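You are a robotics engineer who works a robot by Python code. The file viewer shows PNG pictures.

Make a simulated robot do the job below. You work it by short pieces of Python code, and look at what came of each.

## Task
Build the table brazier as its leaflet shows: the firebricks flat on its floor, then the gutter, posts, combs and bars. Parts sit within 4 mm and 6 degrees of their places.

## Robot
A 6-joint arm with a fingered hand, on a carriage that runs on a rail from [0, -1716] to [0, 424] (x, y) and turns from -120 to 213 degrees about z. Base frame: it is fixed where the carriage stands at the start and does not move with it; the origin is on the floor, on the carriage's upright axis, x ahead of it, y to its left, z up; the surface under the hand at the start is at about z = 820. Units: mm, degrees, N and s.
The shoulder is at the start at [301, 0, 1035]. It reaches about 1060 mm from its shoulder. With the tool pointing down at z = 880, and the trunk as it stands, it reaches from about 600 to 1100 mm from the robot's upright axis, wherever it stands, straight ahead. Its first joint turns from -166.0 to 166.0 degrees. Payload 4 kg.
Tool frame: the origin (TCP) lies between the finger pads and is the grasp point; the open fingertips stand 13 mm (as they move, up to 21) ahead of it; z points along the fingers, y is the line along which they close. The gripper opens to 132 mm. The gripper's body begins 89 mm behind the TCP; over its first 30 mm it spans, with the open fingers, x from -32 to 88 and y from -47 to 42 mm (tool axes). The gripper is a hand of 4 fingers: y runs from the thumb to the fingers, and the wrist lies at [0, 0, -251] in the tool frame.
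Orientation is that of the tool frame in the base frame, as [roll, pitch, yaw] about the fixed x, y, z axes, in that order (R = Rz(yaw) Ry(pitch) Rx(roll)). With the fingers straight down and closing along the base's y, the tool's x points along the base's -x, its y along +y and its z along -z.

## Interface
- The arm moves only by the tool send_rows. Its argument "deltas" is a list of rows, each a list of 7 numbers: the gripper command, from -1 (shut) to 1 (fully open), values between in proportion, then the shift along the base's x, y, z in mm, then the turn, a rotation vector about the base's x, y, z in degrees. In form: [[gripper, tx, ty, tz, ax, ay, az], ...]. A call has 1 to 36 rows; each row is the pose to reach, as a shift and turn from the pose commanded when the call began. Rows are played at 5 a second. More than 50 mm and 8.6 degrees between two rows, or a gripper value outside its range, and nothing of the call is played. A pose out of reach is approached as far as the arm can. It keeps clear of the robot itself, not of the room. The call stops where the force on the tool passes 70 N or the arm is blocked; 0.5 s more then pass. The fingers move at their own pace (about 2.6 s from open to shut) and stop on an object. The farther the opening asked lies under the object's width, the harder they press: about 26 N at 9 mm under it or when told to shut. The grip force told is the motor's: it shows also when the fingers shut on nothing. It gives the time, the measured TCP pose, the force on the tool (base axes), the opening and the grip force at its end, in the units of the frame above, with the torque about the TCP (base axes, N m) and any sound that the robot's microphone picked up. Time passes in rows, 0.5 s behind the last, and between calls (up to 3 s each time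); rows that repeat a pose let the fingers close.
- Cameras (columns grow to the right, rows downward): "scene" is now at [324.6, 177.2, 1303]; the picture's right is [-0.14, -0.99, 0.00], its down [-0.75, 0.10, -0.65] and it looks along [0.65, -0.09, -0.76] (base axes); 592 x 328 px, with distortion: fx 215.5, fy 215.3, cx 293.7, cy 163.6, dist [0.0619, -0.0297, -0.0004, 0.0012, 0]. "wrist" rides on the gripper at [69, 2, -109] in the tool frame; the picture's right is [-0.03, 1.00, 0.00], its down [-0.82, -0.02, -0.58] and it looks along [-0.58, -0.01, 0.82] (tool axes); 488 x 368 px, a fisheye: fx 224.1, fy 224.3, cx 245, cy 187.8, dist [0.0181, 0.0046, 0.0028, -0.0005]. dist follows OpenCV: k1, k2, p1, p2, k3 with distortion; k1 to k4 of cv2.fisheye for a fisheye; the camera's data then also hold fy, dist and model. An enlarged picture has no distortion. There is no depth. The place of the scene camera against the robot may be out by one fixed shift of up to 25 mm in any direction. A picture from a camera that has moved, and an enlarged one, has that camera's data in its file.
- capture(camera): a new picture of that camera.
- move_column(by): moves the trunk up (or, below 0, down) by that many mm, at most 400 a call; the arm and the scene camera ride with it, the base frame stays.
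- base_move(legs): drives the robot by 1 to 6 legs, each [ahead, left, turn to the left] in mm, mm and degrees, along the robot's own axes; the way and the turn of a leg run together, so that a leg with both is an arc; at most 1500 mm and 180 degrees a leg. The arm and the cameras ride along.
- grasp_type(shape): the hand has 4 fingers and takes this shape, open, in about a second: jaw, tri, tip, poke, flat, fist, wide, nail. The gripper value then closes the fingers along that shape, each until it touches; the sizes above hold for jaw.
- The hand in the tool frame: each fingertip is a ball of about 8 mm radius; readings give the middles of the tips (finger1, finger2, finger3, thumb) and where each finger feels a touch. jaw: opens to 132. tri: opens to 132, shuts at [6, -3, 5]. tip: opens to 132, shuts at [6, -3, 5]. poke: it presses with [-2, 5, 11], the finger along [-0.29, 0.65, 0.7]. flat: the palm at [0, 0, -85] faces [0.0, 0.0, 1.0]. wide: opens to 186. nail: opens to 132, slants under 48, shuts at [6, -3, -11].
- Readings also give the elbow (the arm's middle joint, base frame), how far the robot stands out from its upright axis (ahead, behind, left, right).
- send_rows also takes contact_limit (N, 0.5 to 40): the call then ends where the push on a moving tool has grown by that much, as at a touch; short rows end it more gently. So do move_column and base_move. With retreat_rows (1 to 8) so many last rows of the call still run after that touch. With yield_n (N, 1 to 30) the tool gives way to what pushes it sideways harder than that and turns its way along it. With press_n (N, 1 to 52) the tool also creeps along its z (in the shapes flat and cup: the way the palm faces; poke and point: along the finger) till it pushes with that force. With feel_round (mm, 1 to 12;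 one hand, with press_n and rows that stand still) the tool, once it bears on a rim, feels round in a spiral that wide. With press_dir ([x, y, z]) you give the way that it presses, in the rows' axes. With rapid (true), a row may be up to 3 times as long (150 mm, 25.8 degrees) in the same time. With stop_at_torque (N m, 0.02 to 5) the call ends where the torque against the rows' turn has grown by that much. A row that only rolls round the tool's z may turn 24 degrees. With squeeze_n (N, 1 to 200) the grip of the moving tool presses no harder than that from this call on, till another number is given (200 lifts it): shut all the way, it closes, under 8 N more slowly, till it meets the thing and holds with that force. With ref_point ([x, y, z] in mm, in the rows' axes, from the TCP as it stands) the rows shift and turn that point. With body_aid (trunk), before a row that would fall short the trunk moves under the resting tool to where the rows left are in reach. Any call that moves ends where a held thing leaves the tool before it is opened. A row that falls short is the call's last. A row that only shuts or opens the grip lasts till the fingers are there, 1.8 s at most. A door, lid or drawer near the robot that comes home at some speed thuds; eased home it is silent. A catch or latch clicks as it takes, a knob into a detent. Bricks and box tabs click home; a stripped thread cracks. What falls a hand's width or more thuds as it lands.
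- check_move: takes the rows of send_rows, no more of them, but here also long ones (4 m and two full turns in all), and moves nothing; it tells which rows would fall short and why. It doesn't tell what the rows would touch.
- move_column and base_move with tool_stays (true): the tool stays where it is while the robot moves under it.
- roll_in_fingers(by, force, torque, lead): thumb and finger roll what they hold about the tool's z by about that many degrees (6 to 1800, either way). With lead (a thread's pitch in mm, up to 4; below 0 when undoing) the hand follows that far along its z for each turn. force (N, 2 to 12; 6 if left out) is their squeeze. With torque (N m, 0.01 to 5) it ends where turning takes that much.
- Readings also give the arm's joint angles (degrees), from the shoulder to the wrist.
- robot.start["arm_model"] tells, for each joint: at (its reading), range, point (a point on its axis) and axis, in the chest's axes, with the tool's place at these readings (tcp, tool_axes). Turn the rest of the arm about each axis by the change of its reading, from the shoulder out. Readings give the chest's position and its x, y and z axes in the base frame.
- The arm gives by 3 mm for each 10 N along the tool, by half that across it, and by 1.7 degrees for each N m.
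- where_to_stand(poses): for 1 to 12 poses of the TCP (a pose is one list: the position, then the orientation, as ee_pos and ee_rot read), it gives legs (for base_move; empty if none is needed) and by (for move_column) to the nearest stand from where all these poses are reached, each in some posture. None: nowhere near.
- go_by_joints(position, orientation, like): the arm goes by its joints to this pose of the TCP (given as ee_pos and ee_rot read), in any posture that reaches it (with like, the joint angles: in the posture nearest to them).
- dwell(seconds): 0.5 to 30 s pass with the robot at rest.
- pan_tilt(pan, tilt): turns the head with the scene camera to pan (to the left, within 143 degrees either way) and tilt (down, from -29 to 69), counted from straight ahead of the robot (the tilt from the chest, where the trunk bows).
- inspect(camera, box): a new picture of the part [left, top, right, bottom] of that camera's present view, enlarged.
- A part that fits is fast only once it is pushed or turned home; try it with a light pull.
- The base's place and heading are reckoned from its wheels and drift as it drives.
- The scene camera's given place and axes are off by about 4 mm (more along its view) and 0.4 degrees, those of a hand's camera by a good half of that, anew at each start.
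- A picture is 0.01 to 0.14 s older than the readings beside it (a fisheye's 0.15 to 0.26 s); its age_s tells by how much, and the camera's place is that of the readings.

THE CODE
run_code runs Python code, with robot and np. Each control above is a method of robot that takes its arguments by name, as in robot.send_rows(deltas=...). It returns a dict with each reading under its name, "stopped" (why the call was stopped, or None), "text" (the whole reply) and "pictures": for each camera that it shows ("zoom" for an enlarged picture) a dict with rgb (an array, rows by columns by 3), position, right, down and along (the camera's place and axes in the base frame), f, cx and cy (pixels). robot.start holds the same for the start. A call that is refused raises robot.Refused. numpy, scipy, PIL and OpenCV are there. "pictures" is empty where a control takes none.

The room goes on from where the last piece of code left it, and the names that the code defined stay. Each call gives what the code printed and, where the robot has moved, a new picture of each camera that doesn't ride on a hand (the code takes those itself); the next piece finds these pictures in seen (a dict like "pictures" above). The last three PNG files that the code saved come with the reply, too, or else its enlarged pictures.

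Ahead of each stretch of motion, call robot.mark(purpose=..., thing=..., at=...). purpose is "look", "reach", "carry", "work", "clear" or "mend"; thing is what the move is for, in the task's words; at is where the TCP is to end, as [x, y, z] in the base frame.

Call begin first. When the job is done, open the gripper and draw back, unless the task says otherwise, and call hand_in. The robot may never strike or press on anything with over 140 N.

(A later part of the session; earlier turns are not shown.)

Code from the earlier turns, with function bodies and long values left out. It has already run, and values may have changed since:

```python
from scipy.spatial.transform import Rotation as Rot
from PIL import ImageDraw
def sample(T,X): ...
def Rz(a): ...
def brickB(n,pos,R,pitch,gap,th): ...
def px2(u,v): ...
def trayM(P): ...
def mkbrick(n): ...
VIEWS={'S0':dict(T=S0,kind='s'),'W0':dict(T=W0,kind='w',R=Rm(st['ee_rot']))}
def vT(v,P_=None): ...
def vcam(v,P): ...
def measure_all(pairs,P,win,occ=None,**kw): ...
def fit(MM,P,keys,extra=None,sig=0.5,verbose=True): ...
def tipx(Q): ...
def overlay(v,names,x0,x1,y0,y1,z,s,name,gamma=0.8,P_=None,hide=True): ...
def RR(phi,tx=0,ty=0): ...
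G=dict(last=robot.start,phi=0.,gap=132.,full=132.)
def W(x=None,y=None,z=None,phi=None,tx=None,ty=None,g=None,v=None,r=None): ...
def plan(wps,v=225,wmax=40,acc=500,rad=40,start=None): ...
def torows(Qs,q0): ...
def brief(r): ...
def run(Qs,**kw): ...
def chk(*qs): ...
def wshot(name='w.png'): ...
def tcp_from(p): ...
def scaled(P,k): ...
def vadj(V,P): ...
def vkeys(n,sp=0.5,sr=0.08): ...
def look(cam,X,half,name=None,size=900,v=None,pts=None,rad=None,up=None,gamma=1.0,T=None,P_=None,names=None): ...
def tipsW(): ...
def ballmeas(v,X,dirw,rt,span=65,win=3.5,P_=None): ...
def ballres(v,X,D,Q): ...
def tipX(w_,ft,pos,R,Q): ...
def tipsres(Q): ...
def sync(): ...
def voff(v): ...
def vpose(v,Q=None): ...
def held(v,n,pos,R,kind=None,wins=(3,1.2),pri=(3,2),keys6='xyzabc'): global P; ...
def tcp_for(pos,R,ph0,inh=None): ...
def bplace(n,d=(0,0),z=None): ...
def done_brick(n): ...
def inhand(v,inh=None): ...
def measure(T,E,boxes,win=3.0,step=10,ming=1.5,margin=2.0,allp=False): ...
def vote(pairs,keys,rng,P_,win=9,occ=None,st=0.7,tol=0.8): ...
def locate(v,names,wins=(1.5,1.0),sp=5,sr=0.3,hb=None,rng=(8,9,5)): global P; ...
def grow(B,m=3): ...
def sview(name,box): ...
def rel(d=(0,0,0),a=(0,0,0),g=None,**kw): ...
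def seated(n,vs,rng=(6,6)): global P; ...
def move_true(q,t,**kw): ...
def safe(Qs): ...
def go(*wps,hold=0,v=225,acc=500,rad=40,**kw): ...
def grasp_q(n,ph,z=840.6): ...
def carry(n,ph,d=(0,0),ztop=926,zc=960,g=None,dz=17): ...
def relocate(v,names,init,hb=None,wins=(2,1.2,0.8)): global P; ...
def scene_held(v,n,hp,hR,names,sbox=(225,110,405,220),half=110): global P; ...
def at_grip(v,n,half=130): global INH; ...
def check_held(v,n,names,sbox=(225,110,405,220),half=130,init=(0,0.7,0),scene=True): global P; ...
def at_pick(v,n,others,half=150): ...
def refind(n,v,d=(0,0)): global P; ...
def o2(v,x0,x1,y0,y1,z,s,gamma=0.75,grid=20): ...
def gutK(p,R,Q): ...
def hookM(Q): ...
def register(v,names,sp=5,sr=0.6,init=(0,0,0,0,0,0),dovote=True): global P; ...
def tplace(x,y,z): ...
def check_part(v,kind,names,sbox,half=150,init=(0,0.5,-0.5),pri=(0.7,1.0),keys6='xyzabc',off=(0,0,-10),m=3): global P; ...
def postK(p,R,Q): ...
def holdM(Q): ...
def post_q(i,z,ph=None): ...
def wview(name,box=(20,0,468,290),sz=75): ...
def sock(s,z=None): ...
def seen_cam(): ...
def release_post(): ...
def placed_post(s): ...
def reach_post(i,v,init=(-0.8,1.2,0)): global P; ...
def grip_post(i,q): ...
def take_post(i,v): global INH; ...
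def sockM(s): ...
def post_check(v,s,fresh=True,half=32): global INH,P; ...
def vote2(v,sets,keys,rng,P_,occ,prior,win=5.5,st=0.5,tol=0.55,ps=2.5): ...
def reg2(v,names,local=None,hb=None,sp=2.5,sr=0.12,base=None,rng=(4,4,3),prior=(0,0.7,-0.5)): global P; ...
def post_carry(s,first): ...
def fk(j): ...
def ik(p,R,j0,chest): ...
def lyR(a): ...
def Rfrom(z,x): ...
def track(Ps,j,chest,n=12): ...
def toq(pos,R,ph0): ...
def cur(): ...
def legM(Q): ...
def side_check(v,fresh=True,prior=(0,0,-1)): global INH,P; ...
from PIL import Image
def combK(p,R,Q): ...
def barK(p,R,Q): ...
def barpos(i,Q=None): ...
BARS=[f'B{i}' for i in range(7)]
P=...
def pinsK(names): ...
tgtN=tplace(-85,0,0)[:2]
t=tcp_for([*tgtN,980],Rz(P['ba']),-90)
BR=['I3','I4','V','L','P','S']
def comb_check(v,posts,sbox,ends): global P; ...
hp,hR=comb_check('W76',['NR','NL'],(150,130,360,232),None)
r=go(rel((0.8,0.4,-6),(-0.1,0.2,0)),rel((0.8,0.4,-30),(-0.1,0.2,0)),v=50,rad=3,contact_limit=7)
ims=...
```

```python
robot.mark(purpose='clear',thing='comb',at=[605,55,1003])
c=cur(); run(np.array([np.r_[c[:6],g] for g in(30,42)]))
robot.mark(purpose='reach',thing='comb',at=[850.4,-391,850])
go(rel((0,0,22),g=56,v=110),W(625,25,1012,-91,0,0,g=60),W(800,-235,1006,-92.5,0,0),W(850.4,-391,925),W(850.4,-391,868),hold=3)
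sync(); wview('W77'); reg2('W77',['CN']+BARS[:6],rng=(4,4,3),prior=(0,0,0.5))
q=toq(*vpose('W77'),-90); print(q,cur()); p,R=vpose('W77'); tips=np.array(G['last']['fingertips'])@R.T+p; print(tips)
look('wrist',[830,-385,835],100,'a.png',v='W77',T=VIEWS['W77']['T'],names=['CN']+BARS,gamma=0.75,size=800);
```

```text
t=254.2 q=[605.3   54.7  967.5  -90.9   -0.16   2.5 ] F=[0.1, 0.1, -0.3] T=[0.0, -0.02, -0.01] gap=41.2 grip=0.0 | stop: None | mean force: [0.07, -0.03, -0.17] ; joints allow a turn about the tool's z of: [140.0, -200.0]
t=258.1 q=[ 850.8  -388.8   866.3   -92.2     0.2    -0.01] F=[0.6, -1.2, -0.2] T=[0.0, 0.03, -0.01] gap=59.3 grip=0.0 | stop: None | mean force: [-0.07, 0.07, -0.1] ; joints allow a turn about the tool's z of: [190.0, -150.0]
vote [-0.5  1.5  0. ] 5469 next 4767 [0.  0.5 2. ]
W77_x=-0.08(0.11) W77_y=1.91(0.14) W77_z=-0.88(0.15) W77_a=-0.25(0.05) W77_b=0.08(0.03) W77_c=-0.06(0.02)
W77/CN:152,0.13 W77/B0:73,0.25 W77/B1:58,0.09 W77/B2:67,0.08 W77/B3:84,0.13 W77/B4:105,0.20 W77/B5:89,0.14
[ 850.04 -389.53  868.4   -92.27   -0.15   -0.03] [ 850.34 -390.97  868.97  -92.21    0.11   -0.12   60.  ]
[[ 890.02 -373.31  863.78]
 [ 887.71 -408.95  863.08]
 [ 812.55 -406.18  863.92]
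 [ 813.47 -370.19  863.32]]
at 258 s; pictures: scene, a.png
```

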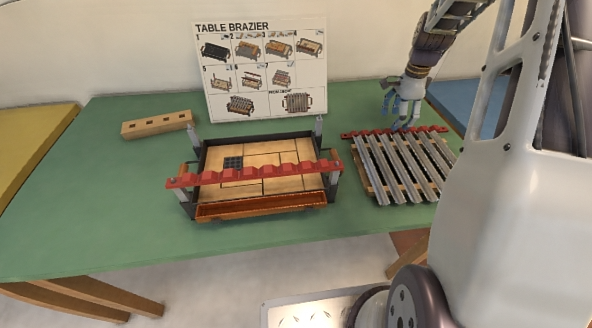

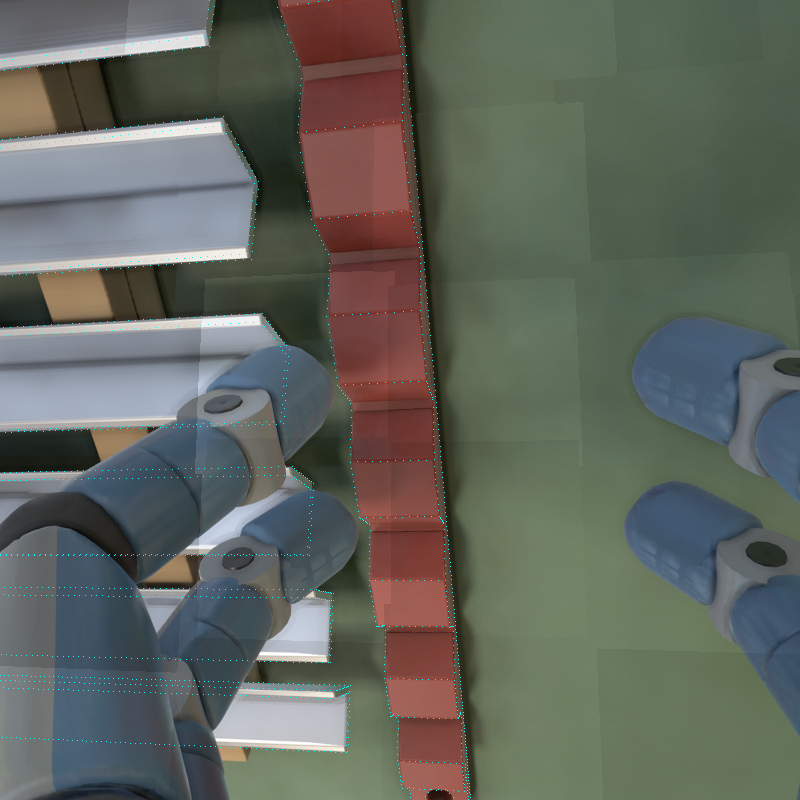

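```python
go(move_true(q,[849.2,-390.8,850.5,-92.5,0,0]),v=60)
robot.mark(purpose='work',thing='comb',at=[887,-392,849])
c=cur(); d=Rz(-2.5)@[1,0,0]
Qs=[np.r_[c[:3]+d*s,c[3:6],60] for s in(0,0,0.5,3,8,14,21,28,34,37,38)]
r=run(np.array(Qs),press_n=6); print(r['fingertips']); print(tipsW())
sync(); w=robot.capture(camera='wrist'); Image.fromarray(w['pictures']['wrist']['rgb']).resize((976,736),Image.LANCZOS).save('w.png')
T=sview('S78',(320,100,450,160)); vkeys('S78')
for a in 'xyzabc': P['S78_'+a]=P['S71_'+a]
overlay('S78',['CN']+BARS,770,930,-590,-180,827,2.8,'b.png')
```

```text
t=259.2 q=[ 850.7  -391.    851.4   -92.8     0.2     0.09] F=[0.9, 0.7, 2.0] T=[0.02, 0.02, 0.0] gap=59.3 grip=0.1 | stop: None | touch: [-, -, [-17.8, -35.2, 11.7], [17.7, -34.5, 12.4]] ; joints allow a turn about the tool's z of: [190.0, -150.0]
t=261.9 q=[ 886.9  -392.6   848.2   -92.7     0.22    0.49] F=[-1.4, 0.1, 5.9] T=[0.0, 0.24, 0.0] gap=58.1 grip=0.5 | stop: None | touch: [-, -, [-17.5, -35.1, 10.1], [17.5, -34.9, 10.5]] ; joints allow a turn about the tool's z of: [190.0, -150.0]
[[18.2, 35.8, 5.0], [-17.8, 36.5, 4.8], [-17.5, -37.9, 4.7], [17.9, -37.3, 5.0]]
[[ 923.47 -376.09  842.95]
 [ 922.48 -412.08  843.02]
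 [ 848.18 -408.28  843.77]
 [ 850.44 -372.94  843.59]]
at 262 s; pictures: scene, w.png, b.png
```

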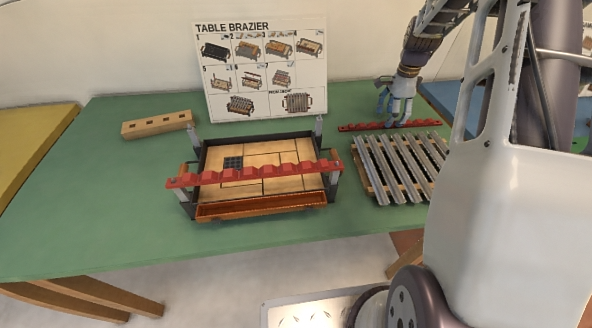

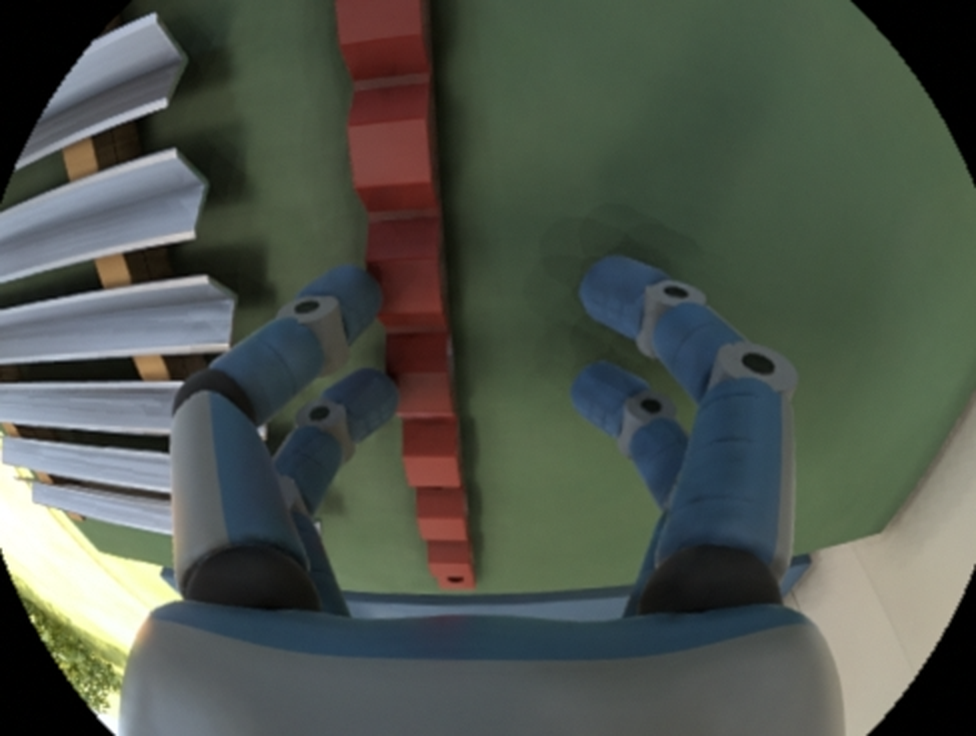

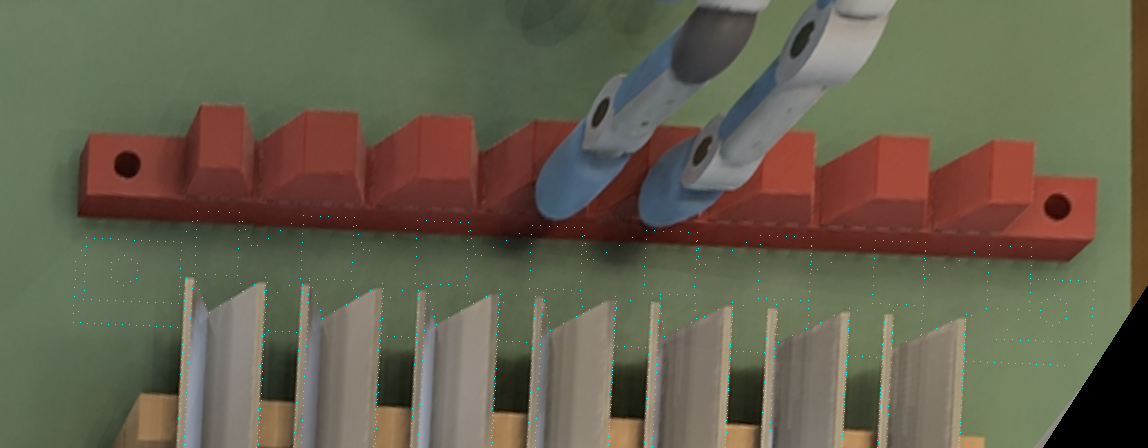

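```python
wview('W78'); P['CNx']+=37; P['CNy']-=1.6
reg2('W78',BARS[:6],rng=(3,3,3),prior=(0,0.5,0))
for win in(3,2,1.2):
    M=measure_all([('W78','CN')],P,win,occ=['CN'],step=6,margin=1); P=fit(M,P,['CNx','CNy','CNa'],verbose=win<2)
q=toq(*vpose('W78'),-90); print(q,cur())
tg=np.array([P['CNx'],P['CNy'],833.5,-90+P['CNa'],0,0])
robot.mark(purpose='reach',thing='comb',at=list(map(float,np.round(tg[:3],1))))
go(move_true(q,q+[-4,0,4,0,0,0]),move_true(q,tg+[7,0,12,0,0,0],g=54),move_true(q,tg,g=46),v=70,rad=8,hold=2)
sync(); wview('W79'); reg2('W79',['CN']+BARS[:6],rng=(3,3,3),prior=(0,0.5,0)); q=toq(*vpose('W79'),-90); print(q,q-tg)
look('wrist',[860,-385,830],90,'a.png',v='W79',T=VIEWS['W79']['T'],names=['CN']+BARS,gamma=0.75,size=700);
```

```text
vote [0.5 0.5 2. ] 2544 next 2353 [-2.   0.5  2. ]
W78_x=0.54(0.23) W78_y=0.95(0.22) W78_z=0.74(0.22) W78_a=-0.26(0.07) W78_b=0.22(0.07) W78_c=-0.06(0.05)
W78/B0:62,0.30 W78/B1:64,0.15 W78/B2:61,0.06 W78/B3:61,0.12 W78/B4:68,0.17 W78/B5:52,0.15
CNx=863.25(0.05) CNy=-391.26(0.11) CNa=-2.64(0.04)
W78/CN:149,0.14
[ 887.33 -392.1   849.79  -92.72   -0.07    0.54] [ 887.27 -392.56  848.71  -92.66    0.19    0.32   60.  ]
t=263.6 q=[ 865.   -392.8   834.1   -92.6    -0.01   -0.2 ] F=[-0.6, 0.3, 11.5] T=[-0.05, 0.07, -0.01] gap=45.3 grip=0.0 | stop: None | mean force: [-0.01, -0.11, 10.05] ; touch: [[17.3, 31.5, 14.2], [-17.7, 30.9, 13.8], [-18.9, -29.5, 14.1], [18.1, -34.2, 13.9]] ; joints allow a turn about the tool's z of: [190.0, -150.0]
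vote [-0.5  0.5  0.5] 3356 next 2631 [-0.5  2.   2.5]
W79_x=-0.14(0.14) W79_y=0.73(0.15) W79_z=-0.27(0.15) W79_a=-0.14(0.06) W79_b=0.15(0.04) W79_c=-0.06(0.04)
W79/CN:78,0.12 W79/B0:56,0.35 W79/B1:58,0.23 W79/B2:51,0.07 W79/B3:52,0.14 W79/B4:52,0.16 W79/B5:45,0.16
[ 864.59 -392.93  834.85  -92.68   -0.28   -0.3 ] [ 1.35 -1.67  1.35 -0.04 -0.28 -0.3 ]
at 264 s; pictures: scene, a.png
```

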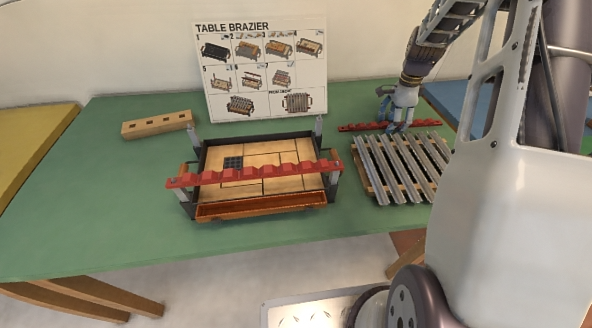

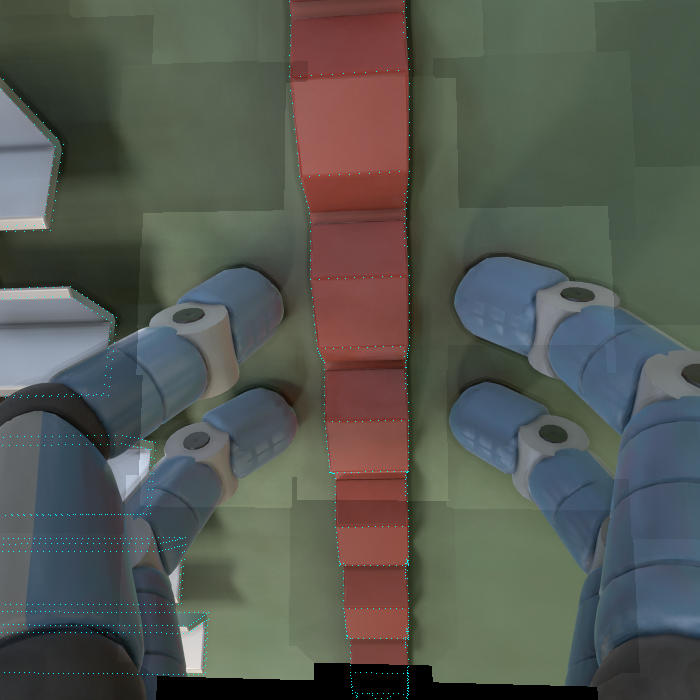

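```python
c=cur(); t=c[:6]+np.array([-1.2,1.4,3.8,0,0.2,0.2])
r=run(np.array([np.r_[t,g] for g in(46,46,38,30,20,10,0,0,0)]),squeeze_n=22); print(r['fingertips'],tipsW())
```

```text
t=266.1 q=[ 862.7  -390.8   834.5   -92.6     0.59   -0.23] F=[-1.3, 0.3, -0.4] T=[0.01, 0.03, 0.02] gap=27.3 grip=21.9 | stop: None | mean force: [-0.11, 0.13, 1.13] ; touch: [[17.2, 9.5, 2.1], [-18.4, 9.8, 1.9], [-18.0, -11.8, 1.9], [18.3, -12.5, 2.9]] ; joints allow a turn about the tool's z of: [190.0, -150.0]
[[18.6, 14.6, 2.4], [-18.2, 14.9, 2.0], [-18.4, -16.9, 1.7], [17.1, -16.7, 3.4]] [[ 878.14 -372.86  832.35]
 [ 876.77 -409.64  832.36]
 [ 844.99 -408.4   832.55]
 [ 846.81 -372.93  831.22]]
at 266 s; pictures: scene
```

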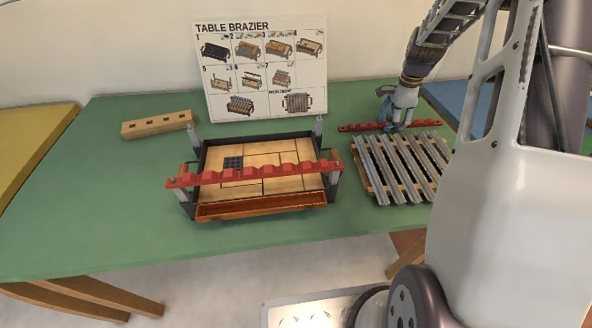

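```python
sync(); wview('W80'); vkeys('W80'); p,R=vpose('W80')
hp,hR=held('W80',None,p+R@[0,-1,15],Rz(-2.6),kind=combK,wins=(3,2,1.0),pri=(3,2))
INH=(R.T@(hp-p),R.T@hR); print(hp,Rot.from_matrix(hR).as_euler('xyz',degrees=True),INH[0])
tgtF=tplace(85,0,0)[:2]; t=tcp_for([*tgtF,980],Rz(P['ba']),-90); print(t)
robot.mark(purpose='carry',thing='comb',at=[float(round(t[0],1)),float(round(t[1],1)),966])
r=go(rel((0,0,12),v=45),W(860,-388,950),W(840,-330,1012),W(t[0]+6,t[1]-45,1012,*t[3:]),W(*t),hold=3,v=150,acc=220,rad=50); print(r['fingertips'])
hp,hR=comb_check('W81',['FR','FL'],(150,105,360,232),None)
```

```text
hx=1.06(0.11) hy=-1.01(0.19) hz=-0.03(0.29) ha=0.07(0.23) hb=-2.66(0.52) hc=0.16(0.06)
W80/h:104,0.14
[ 863.53 -392.47  818.38] [ 0.19 -2.65 -2.45] [-0.96  0.1  15.03]
[775.09  55.71 995.02 -90.22   0.21   2.33]
t=268.0 q=[ 855.   -375.7   955.1   -92.5     0.28   -0.51] F=[-0.2, 0.6, 1.5] T=[0.0, -0.02, -0.01] gap=7.9 grip=0.0 | stop: stopped in row 8: the held thing left the tool; the commanded pose is now the measured one | joints allow a turn about the tool's z of: [190.0, -150.0] ; stopped in row 8: the held thing left the tool; the commanded pose is now the measured one
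[[18.2, 9.3, 5.8], [-17.8, 10.0, 5.3], [-18.2, -11.0, 5.0], [17.7, -11.1, 5.0]]
vote [-4. -4. -3.] 0 next 0 [-4.  -4.  -0.5]
W81_x=0.00(2.50) W81_y=0.00(2.50) W81_z=-0.00(2.50) W81_a=0.00(0.12) W81_b=0.00(0.12) W81_c=0.00(0.12)

hx=-0.03(0.46) hy=0.65(0.39) hz=0.69(0.93) ha=1.18(1.08) hb=-0.61(0.93) hc=0.95(0.37)
W81/h:23,0.24
wrist: [ 856.39 -376.72  938.96] [ 1.39 -3.34 -1.53]
SW81_x=0.55(0.16) SW81_y=0.03(0.39) SW81_z=0.06(0.25) SW81_a=-0.01(0.03) SW81_b=0.06(0.03) SW81_c=0.01(0.02)
SW81/tray:330,0.14 SW81/I3:53,0.52 SW81/I4:68,0.20 SW81/V:44,0.14 SW81/L:37,0.10 SW81/P:40,0.25 SW81/S:52,0.28 SW81/gut:199,0.16
hx=-3.49(0.15) hy=0.87(0.32) hz=-2.36(0.73) ha=1.59(0.62) hb=0.49(0.67) hc=-0.33(0.13)
W81/h:34,0.16
both: [ 852.9  -375.85  936.59] [ 2.97 -2.8  -1.94]
holes [[ 847.7 -541.6  928. ]
 [ 858.1 -210.1  945.2]]
at 268 s; pictures: scene, a.png, b.png
```

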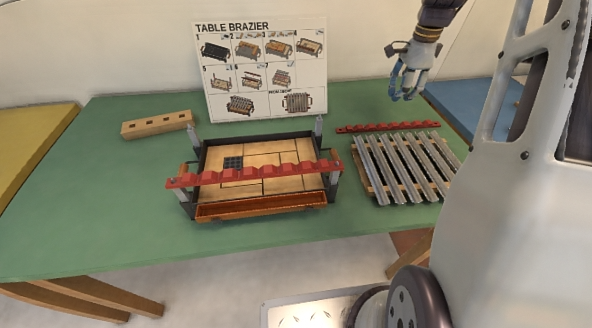

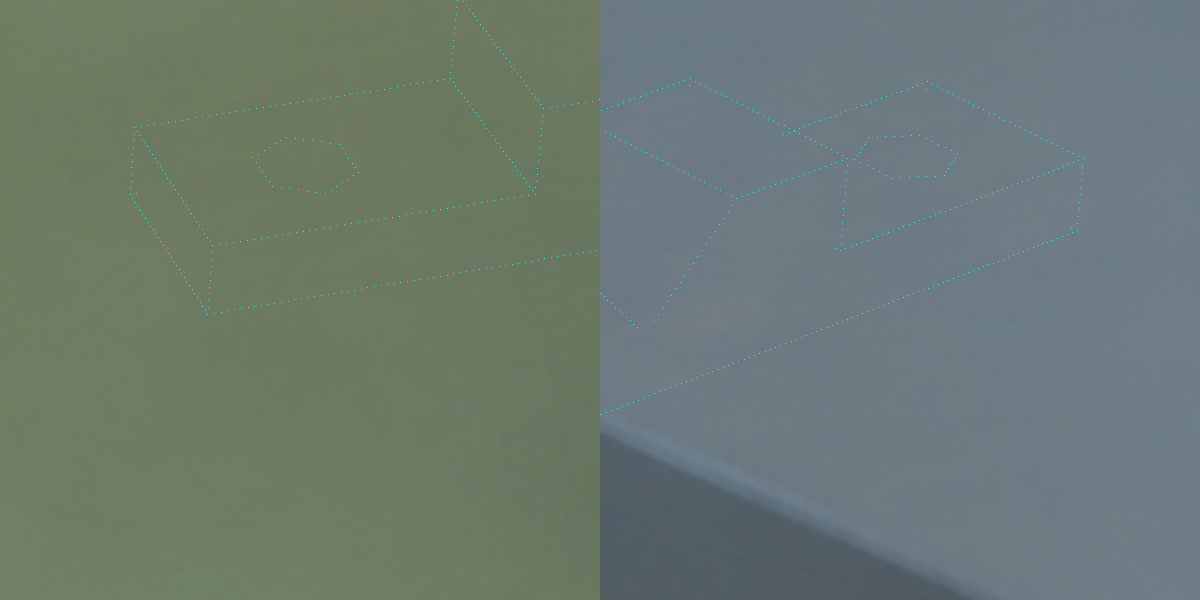

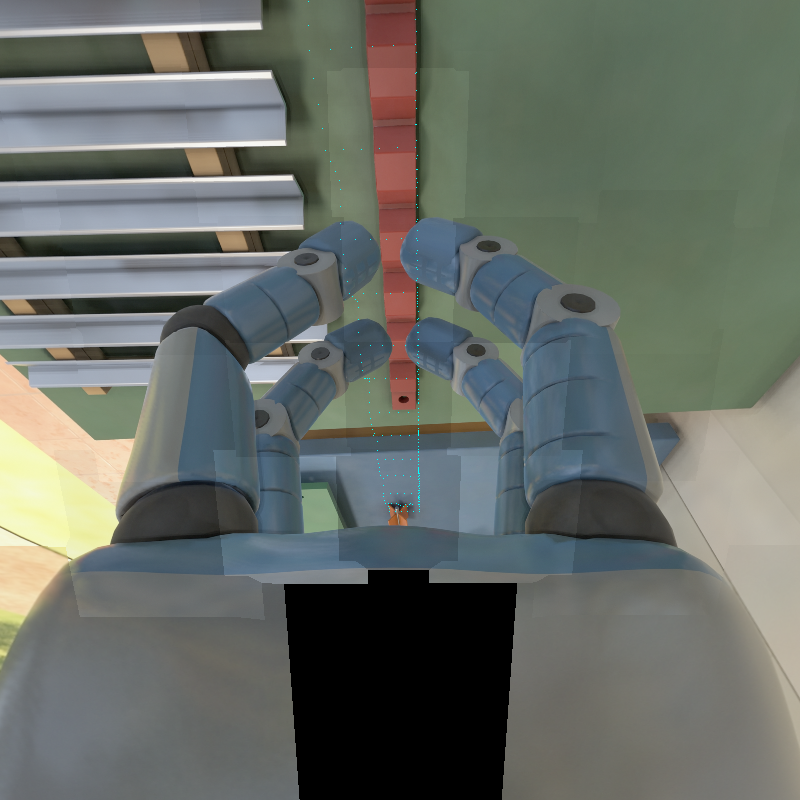

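```python
print(G['last']['text'])
T=sview('S82',(320,100,470,170)); vkeys('S82')
for a in 'xyzabc': P['S82_'+a]=P['S71_'+a]
for win in(5,3,1.5):
    M=measure_all([('S82','CN')],P,win,occ=['CN'],step=6,margin=1); P=fit(M,P,['CNx','CNy','CNa'],verbose=win<2)
overlay('S82',['CN']+BARS,770,930,-590,-180,827,2.8,'b.png')
```

```text
time: 268.0
ee_pos: [855.0, -375.7, 955.1]
ee_rot: [179.5, -0.3, 87.5]
wrist_force: [-0.2, 0.6, 1.5]
wrist_torque: [0.0, -0.02, -0.01]
finger_gap: 7.9
grip_force: 0.0
shape: jaw
fingertips: [[18.2, 9.3, 5.8], [-17.8, 10.0, 5.3], [-18.2, -11.0, 5.0], [17.7, -11.1, 5.0]]
joint angles: [22.5, 32.3, 0.0, 89.8, 0.7, 57.5, -20.4]
elbow: [543.9, -247.2, 1373.0]
joints allow a turn about the tool's z of: [190.0, -150.0]
trunk travel left (down, up): [-350.0, 278.0]
robot x, y, heading: [1.3, -140.6, 0.1]
stands out: [913.0, 300.0, 800.0, 1801.0]
chest position: [300.1, -147.4, 1035.7]
chest axes: [[1.0, -0.0024, 0.0004], [0.0024, 1.0, -0.0001], [-0.0004, 0.0001, 1.0]]
head pan, tilt: [-7.8, 49.4]
stopped in row 8: the held thing left the tool; the commanded pose is now the measured one
CNx=863.63(0.09) CNy=-393.21(0.14) CNa=-2.59(0.05)
S82/CN:144,0.31
at 268 s; pictures: b.png
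```

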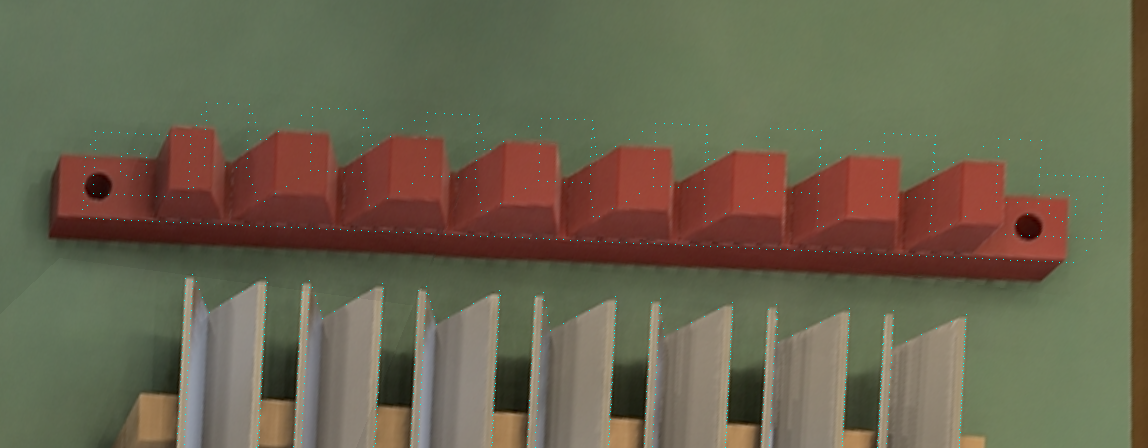

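```python
P['CNx']=855.7; P['CNy']=-381.5
for win in(3,2,1.2):
    M=measure_all([('S82','CN')],P,win,occ=['CN'],step=6,margin=1); P=fit(M,P,['CNx','CNy','CNa'],verbose=win<2)
def side(v,xp,s=5,y0=-75,y1=75,z0=-95,z1=25):
    p,R=vpose(v); T=vT(v); ys=np.arange(y0,y1,1/s); zs=np.arange(z0,z1,1/s); Y,Z=np.meshgrid(ys,zs)
    X=np.stack([np.full(Y.size,xp),Y.ravel(),Z.ravel()],1)@R.T+p
    im=sample(T,X).reshape(Y.shape+(3,)); im=(255*(im/255)**0.7).astype(np.uint8); I=Image.fromarray(im); d=ImageDraw.Draw(I,'RGBA')
    for y in range(-70,75,10): d.line([(y-y0)*s,0,(y-y0)*s,I.height],fill=(255,255,0,50)); d.text(((y-y0)*s+2,2),str(y),fill=(255,255,0))
    for z in range(-90,25,10): d.line([0,(z-z0)*s,I.width,(z-z0)*s],fill=(255,255,0,50)); d.text((2,(z-z0)*s),str(z),fill=(255,255,0))
    for t in VIEWS[v]['tips']: d.ellipse([(t[1]-8-y0)*s,(t[2]-8-z0)*s,(t[1]+8-y0)*s,(t[2]+8-z0)*s],outline=(255,0,0))
    return np.array(I)
from PIL import ImageDraw
Image.fromarray(np.vstack([np.hstack([side('W81',28),side('W81',-8)]),np.hstack([side('W79',28),side('W79',-8)])])).save('a.png')
```

```text
CNx=855.90(0.07) CNy=-380.97(0.07) CNa=-2.53(0.03)
S82/CN:255,0.20
at 268 s; pictures: a.png
```

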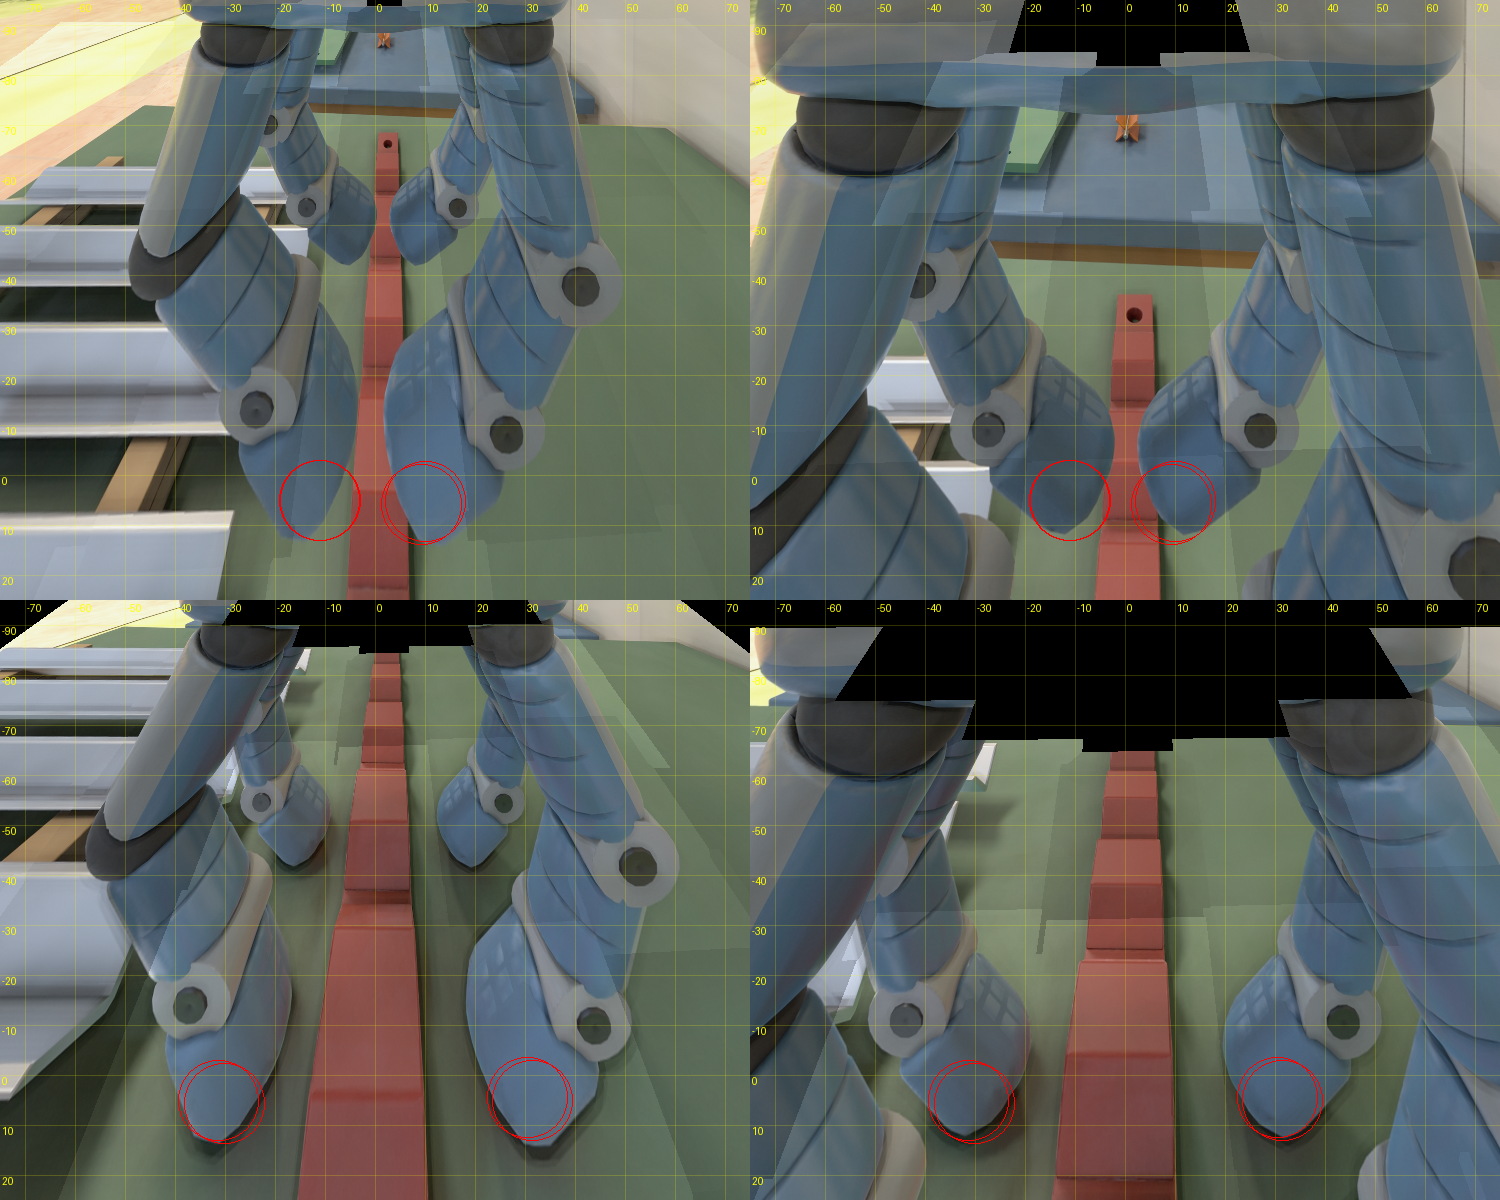

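```python
Image.fromarray(np.vstack([np.hstack([side('W75',28),side('W75',-8)]),np.hstack([side('W80',28),side('W80',-8)])])).save('a.png')
```

```text
at 268 s; pictures: a.png
```

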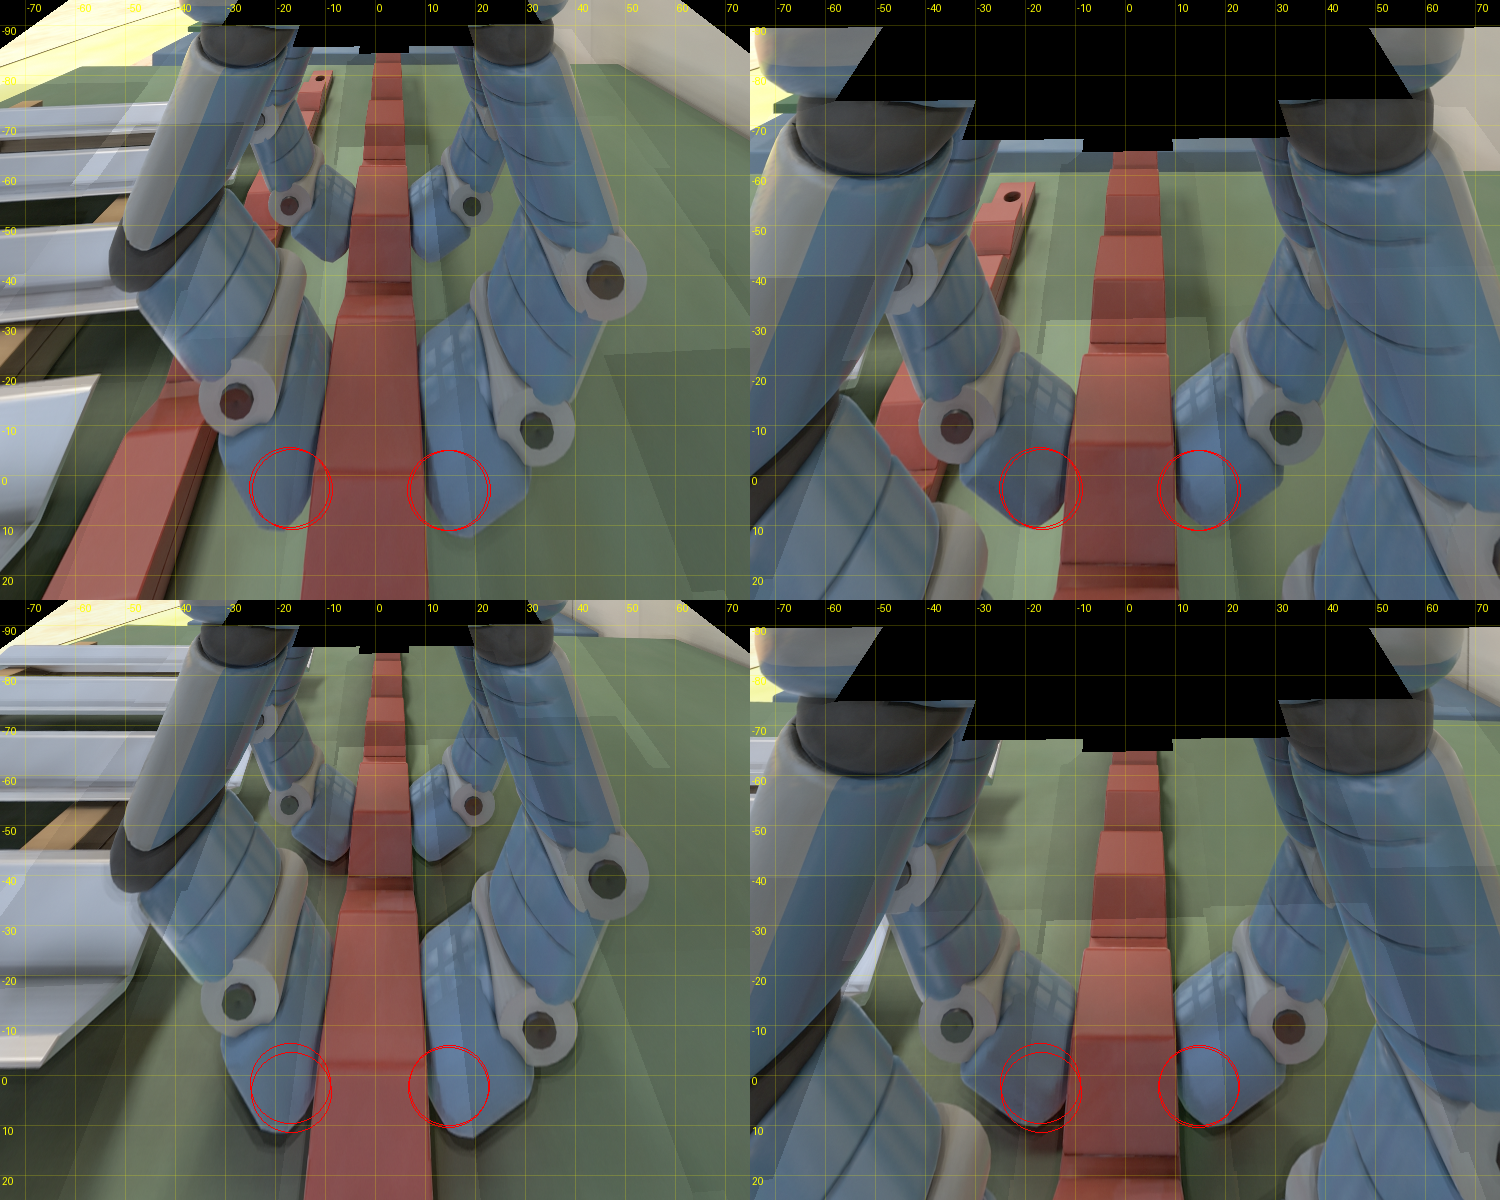

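```python
tg=np.array([P['CNx'],P['CNy'],835.0,-90+P['CNa'],0,0])
robot.mark(purpose='mend',thing='comb',at=list(map(float,np.round(tg[:3],1))))
go(W(*(tg+[0,0,60,0,0,0]),g=36),W(*(tg+[0,0,21,0,0,0])),hold=3,v=150)
sync(); wview('W83'); reg2('W83',['CN']+BARS[:6],rng=(3,3,3),prior=(0,0.5,0)); q=toq(*vpose('W83'),-90); print(q,q-tg)
look('wrist',[855,-375,830],90,'a.png',v='W83',T=VIEWS['W83']['T'],names=['CN']+BARS,gamma=0.75,size=700);
```

```text
t=269.9 q=[ 856.3  -379.4   857.4   -92.6     0.01    0.2 ] F=[0.1, 0.7, -0.2] T=[0.02, -0.01, 0.0] gap=34.7 grip=0.0 | stop: None | mean force: [0.07, 0.2, -0.22] ; joints allow a turn about the tool's z of: [190.0, -150.0]
vote [-0.5  2.   1. ] 4359 next 3672 [-0.5  0.  -0.5]
W83_x=-0.09(0.12) W83_y=2.43(0.13) W83_z=0.37(0.16) W83_a=-0.27(0.05) W83_b=0.13(0.03) W83_c=-0.08(0.03)
W83/CN:98,0.10 W83/B0:72,0.30 W83/B1:71,0.18 W83/B2:70,0.04 W83/B3:73,0.11 W83/B4:90,0.15 W83/B5:85,0.19
[ 855.49 -378.28  858.32  -92.63   -0.36    0.07] [-0.41  2.69 23.32 -0.1  -0.36  0.07]
at 270 s; pictures: scene, a.png
```

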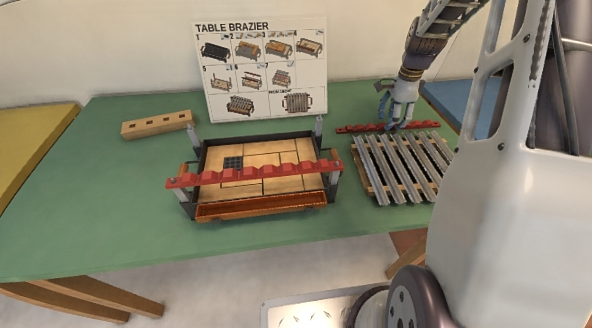

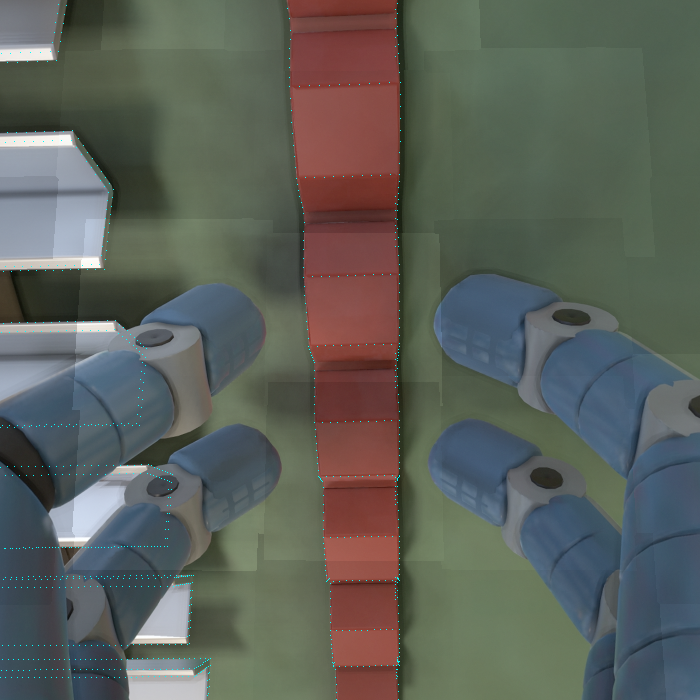

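```python
go(move_true(q,tg+[0.5,0,0.2,0,0,0]),v=60,contact_limit=3,hold=1)
c=cur(); r=run(np.array([np.r_[c[:6],g] for g in(29,22,12,0,0,0,0)]),squeeze_n=16); print(r['fingertips'],tipsW())
sync(); wview('W84'); vkeys('W84'); p,R=vpose('W84')
hp,hR=held('W84',None,p+R@[0,-1,15],Rz(-2.6),kind=combK,wins=(3,2,1.0),pri=(3,2))
INH=(R.T@(hp-p),R.T@hR); print(hp,Rot.from_matrix(hR).as_euler('xyz',degrees=True),INH[0])
```

```text
t=271.7 q=[ 857.5  -382.    833.3   -92.6     0.4     0.08] F=[-0.1, 0.3, -0.3] T=[0.02, -0.04, 0.01] gap=35.5 grip=0.2 | stop: stopped in row 4: the force on the tool changed by as much as was asked; the commanded pose now lies on the row's line, as far along as the tool got | joints allow a turn about the tool's z of: [190.0, -150.0] ; stopped in row 4: the force on the tool changed by as much as was asked; the commanded pose now lies on the row's line, as far along as the tool got
t=273.7 q=[ 857.5  -381.9   832.9   -92.7     0.51    0.18] F=[-0.5, 0.8, -0.9] T=[-0.03, 0.04, -0.05] gap=23.1 grip=16.1 | stop: None | mean force: [-0.17, -0.01, 0.07] ; touch: [[18.9, 10.4, 4.3], [-18.1, 9.8, 4.3], [-18.3, -11.5, 3.4], [17.8, -11.2, 2.9]] ; joints allow a turn about the tool's z of: [190.0, -150.0]
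[[17.8, 15.3, 4.0], [-18.4, 15.9, 3.6], [-18.4, -16.3, 3.9], [17.8, -17.2, 4.5]] [[ 873.61 -364.81  829.  ]
 [ 872.5  -401.    829.08]
 [ 840.34 -399.48  828.9 ]
 [ 841.14 -363.27  828.62]]
hx=1.02(0.09) hy=0.14(0.19) hz=-1.20(0.29) ha=0.03(0.23) hb=-2.74(0.46) hc=0.28(0.05)
W84/h:113,0.15
[ 857.99 -382.71  818.68] [ 0.15 -2.73 -2.32] [ 0.17  0.01 16.2 ]
at 274 s; pictures: scene, 3473_zoom.png, 3474_zoom.png, 3475_zoom.png
```

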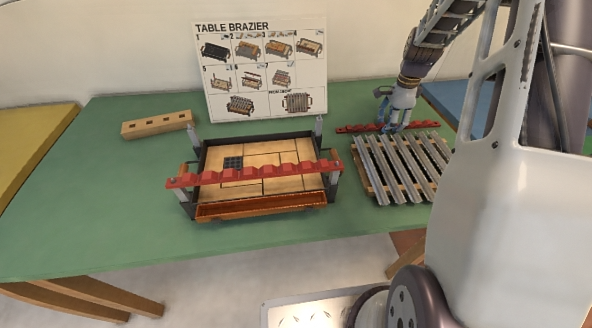

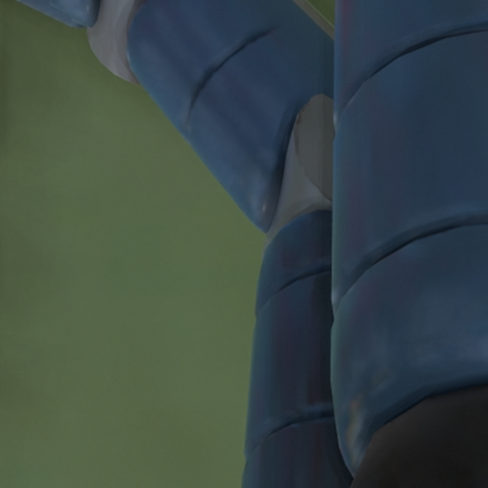

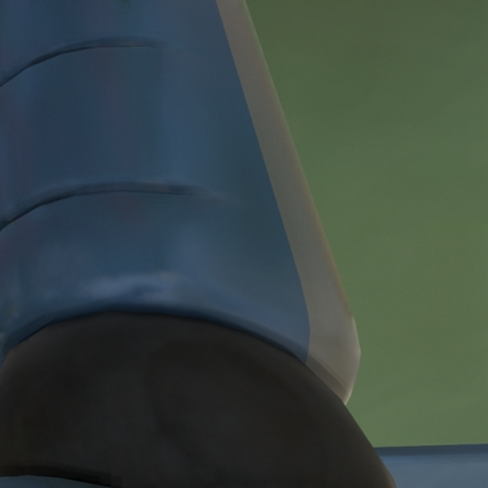

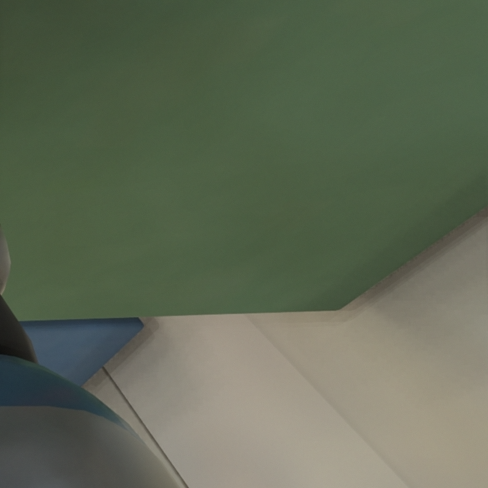

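```python
INH=(np.array([0.1,-0.4,16.0]),R.T@Rz(-2.4))
t=tcp_for([*tgtF,980],Rz(P['ba']),-90); print(t)
robot.mark(purpose='carry',thing='comb',at=[float(round(t[0],1)),float(round(t[1],1)),967])
r=go(rel((0,0,24),v=40),W(857,-381,950,v=85),W(840,-325,1008),W(t[0]+6,t[1]-45,1008,*t[3:]),W(*t),hold=3,v=125,acc=160,rad=50); print(r['fingertips'])
if not r['stopped']: hp,hR=comb_check('W85',['FR','FL'],(150,105,360,232),None)
```

```text
[774.96  54.58 996.   -90.27   0.44  -0.05]
t=280.2 q=[776.1  56.4 995.  -90.3   0.7   0.4] F=[0.0, -0.3, -3.6] T=[-0.02, 0.03, -0.02] gap=23.1 grip=16.0 | stop: None | mean force: [-0.24, 0.18, -3.15] ; touch: [[18.6, 10.4, 3.4], [-17.8, 10.5, 3.9], [-17.5, -12.3, 3.7], [18.0, -12.4, 4.1]] ; joints allow a turn about the tool's z of: [150.0, -190.0]
[[17.8, 15.3, 4.0], [-18.4, 15.9, 3.6], [-18.4, -16.3, 3.9], [17.8, -17.2, 4.5]]
vote [ 0.   1.  -0.5] 3060 next 2525 [-0.5  1.  -3. ]
W85_x=-0.18(0.30) W85_y=0.67(0.32) W85_z=-0.27(0.25) W85_a=0.02(0.06) W85_b=-0.02(0.07) W85_c=-0.03(0.04)
W85/tray:131,0.19 W85/I3:5,0.22 W85/V:22,0.28 W85/L:59,0.27 W85/P:25,0.22 W85/S:62,0.21 W85/gut:46,0.17
hx=0.33(0.08) hy=-0.06(0.17) hz=-0.77(0.27) ha=0.06(0.18) hb=-2.45(0.42) hc=0.44(0.05)
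W85/h:127,0.12
wrist: [775.06  56.53 977.35] [ 0.31 -2.17  0.43]
SW85_x=0.61(0.16) SW85_y=0.07(0.39) SW85_z=0.14(0.25) SW85_a=-0.02(0.03) SW85_b=0.07(0.03) SW85_c=0.00(0.02)
SW85/tray:334,0.16 SW85/I3:49,0.46 SW85/I4:64,0.20 SW85/V:43,0.11 SW85/L:39,0.10 SW85/P:39,0.25 SW85/S:52,0.36 SW85/gut:199,0.14
hx=-0.02(0.08) hy=0.11(0.07) hz=-0.22(0.07) ha=-0.12(0.04) hb=0.12(0.32) hc=-0.01(0.05)
W85/h:123,0.13 SW85/h:181,0.20
both: [775.04  56.64 977.13] [ 0.19 -2.04  0.42]
holes [[ 776.3 -109.4  976.6]
 [ 773.8  222.7  977.7]]
at 280 s; pictures: scene, a.png, b.png
```

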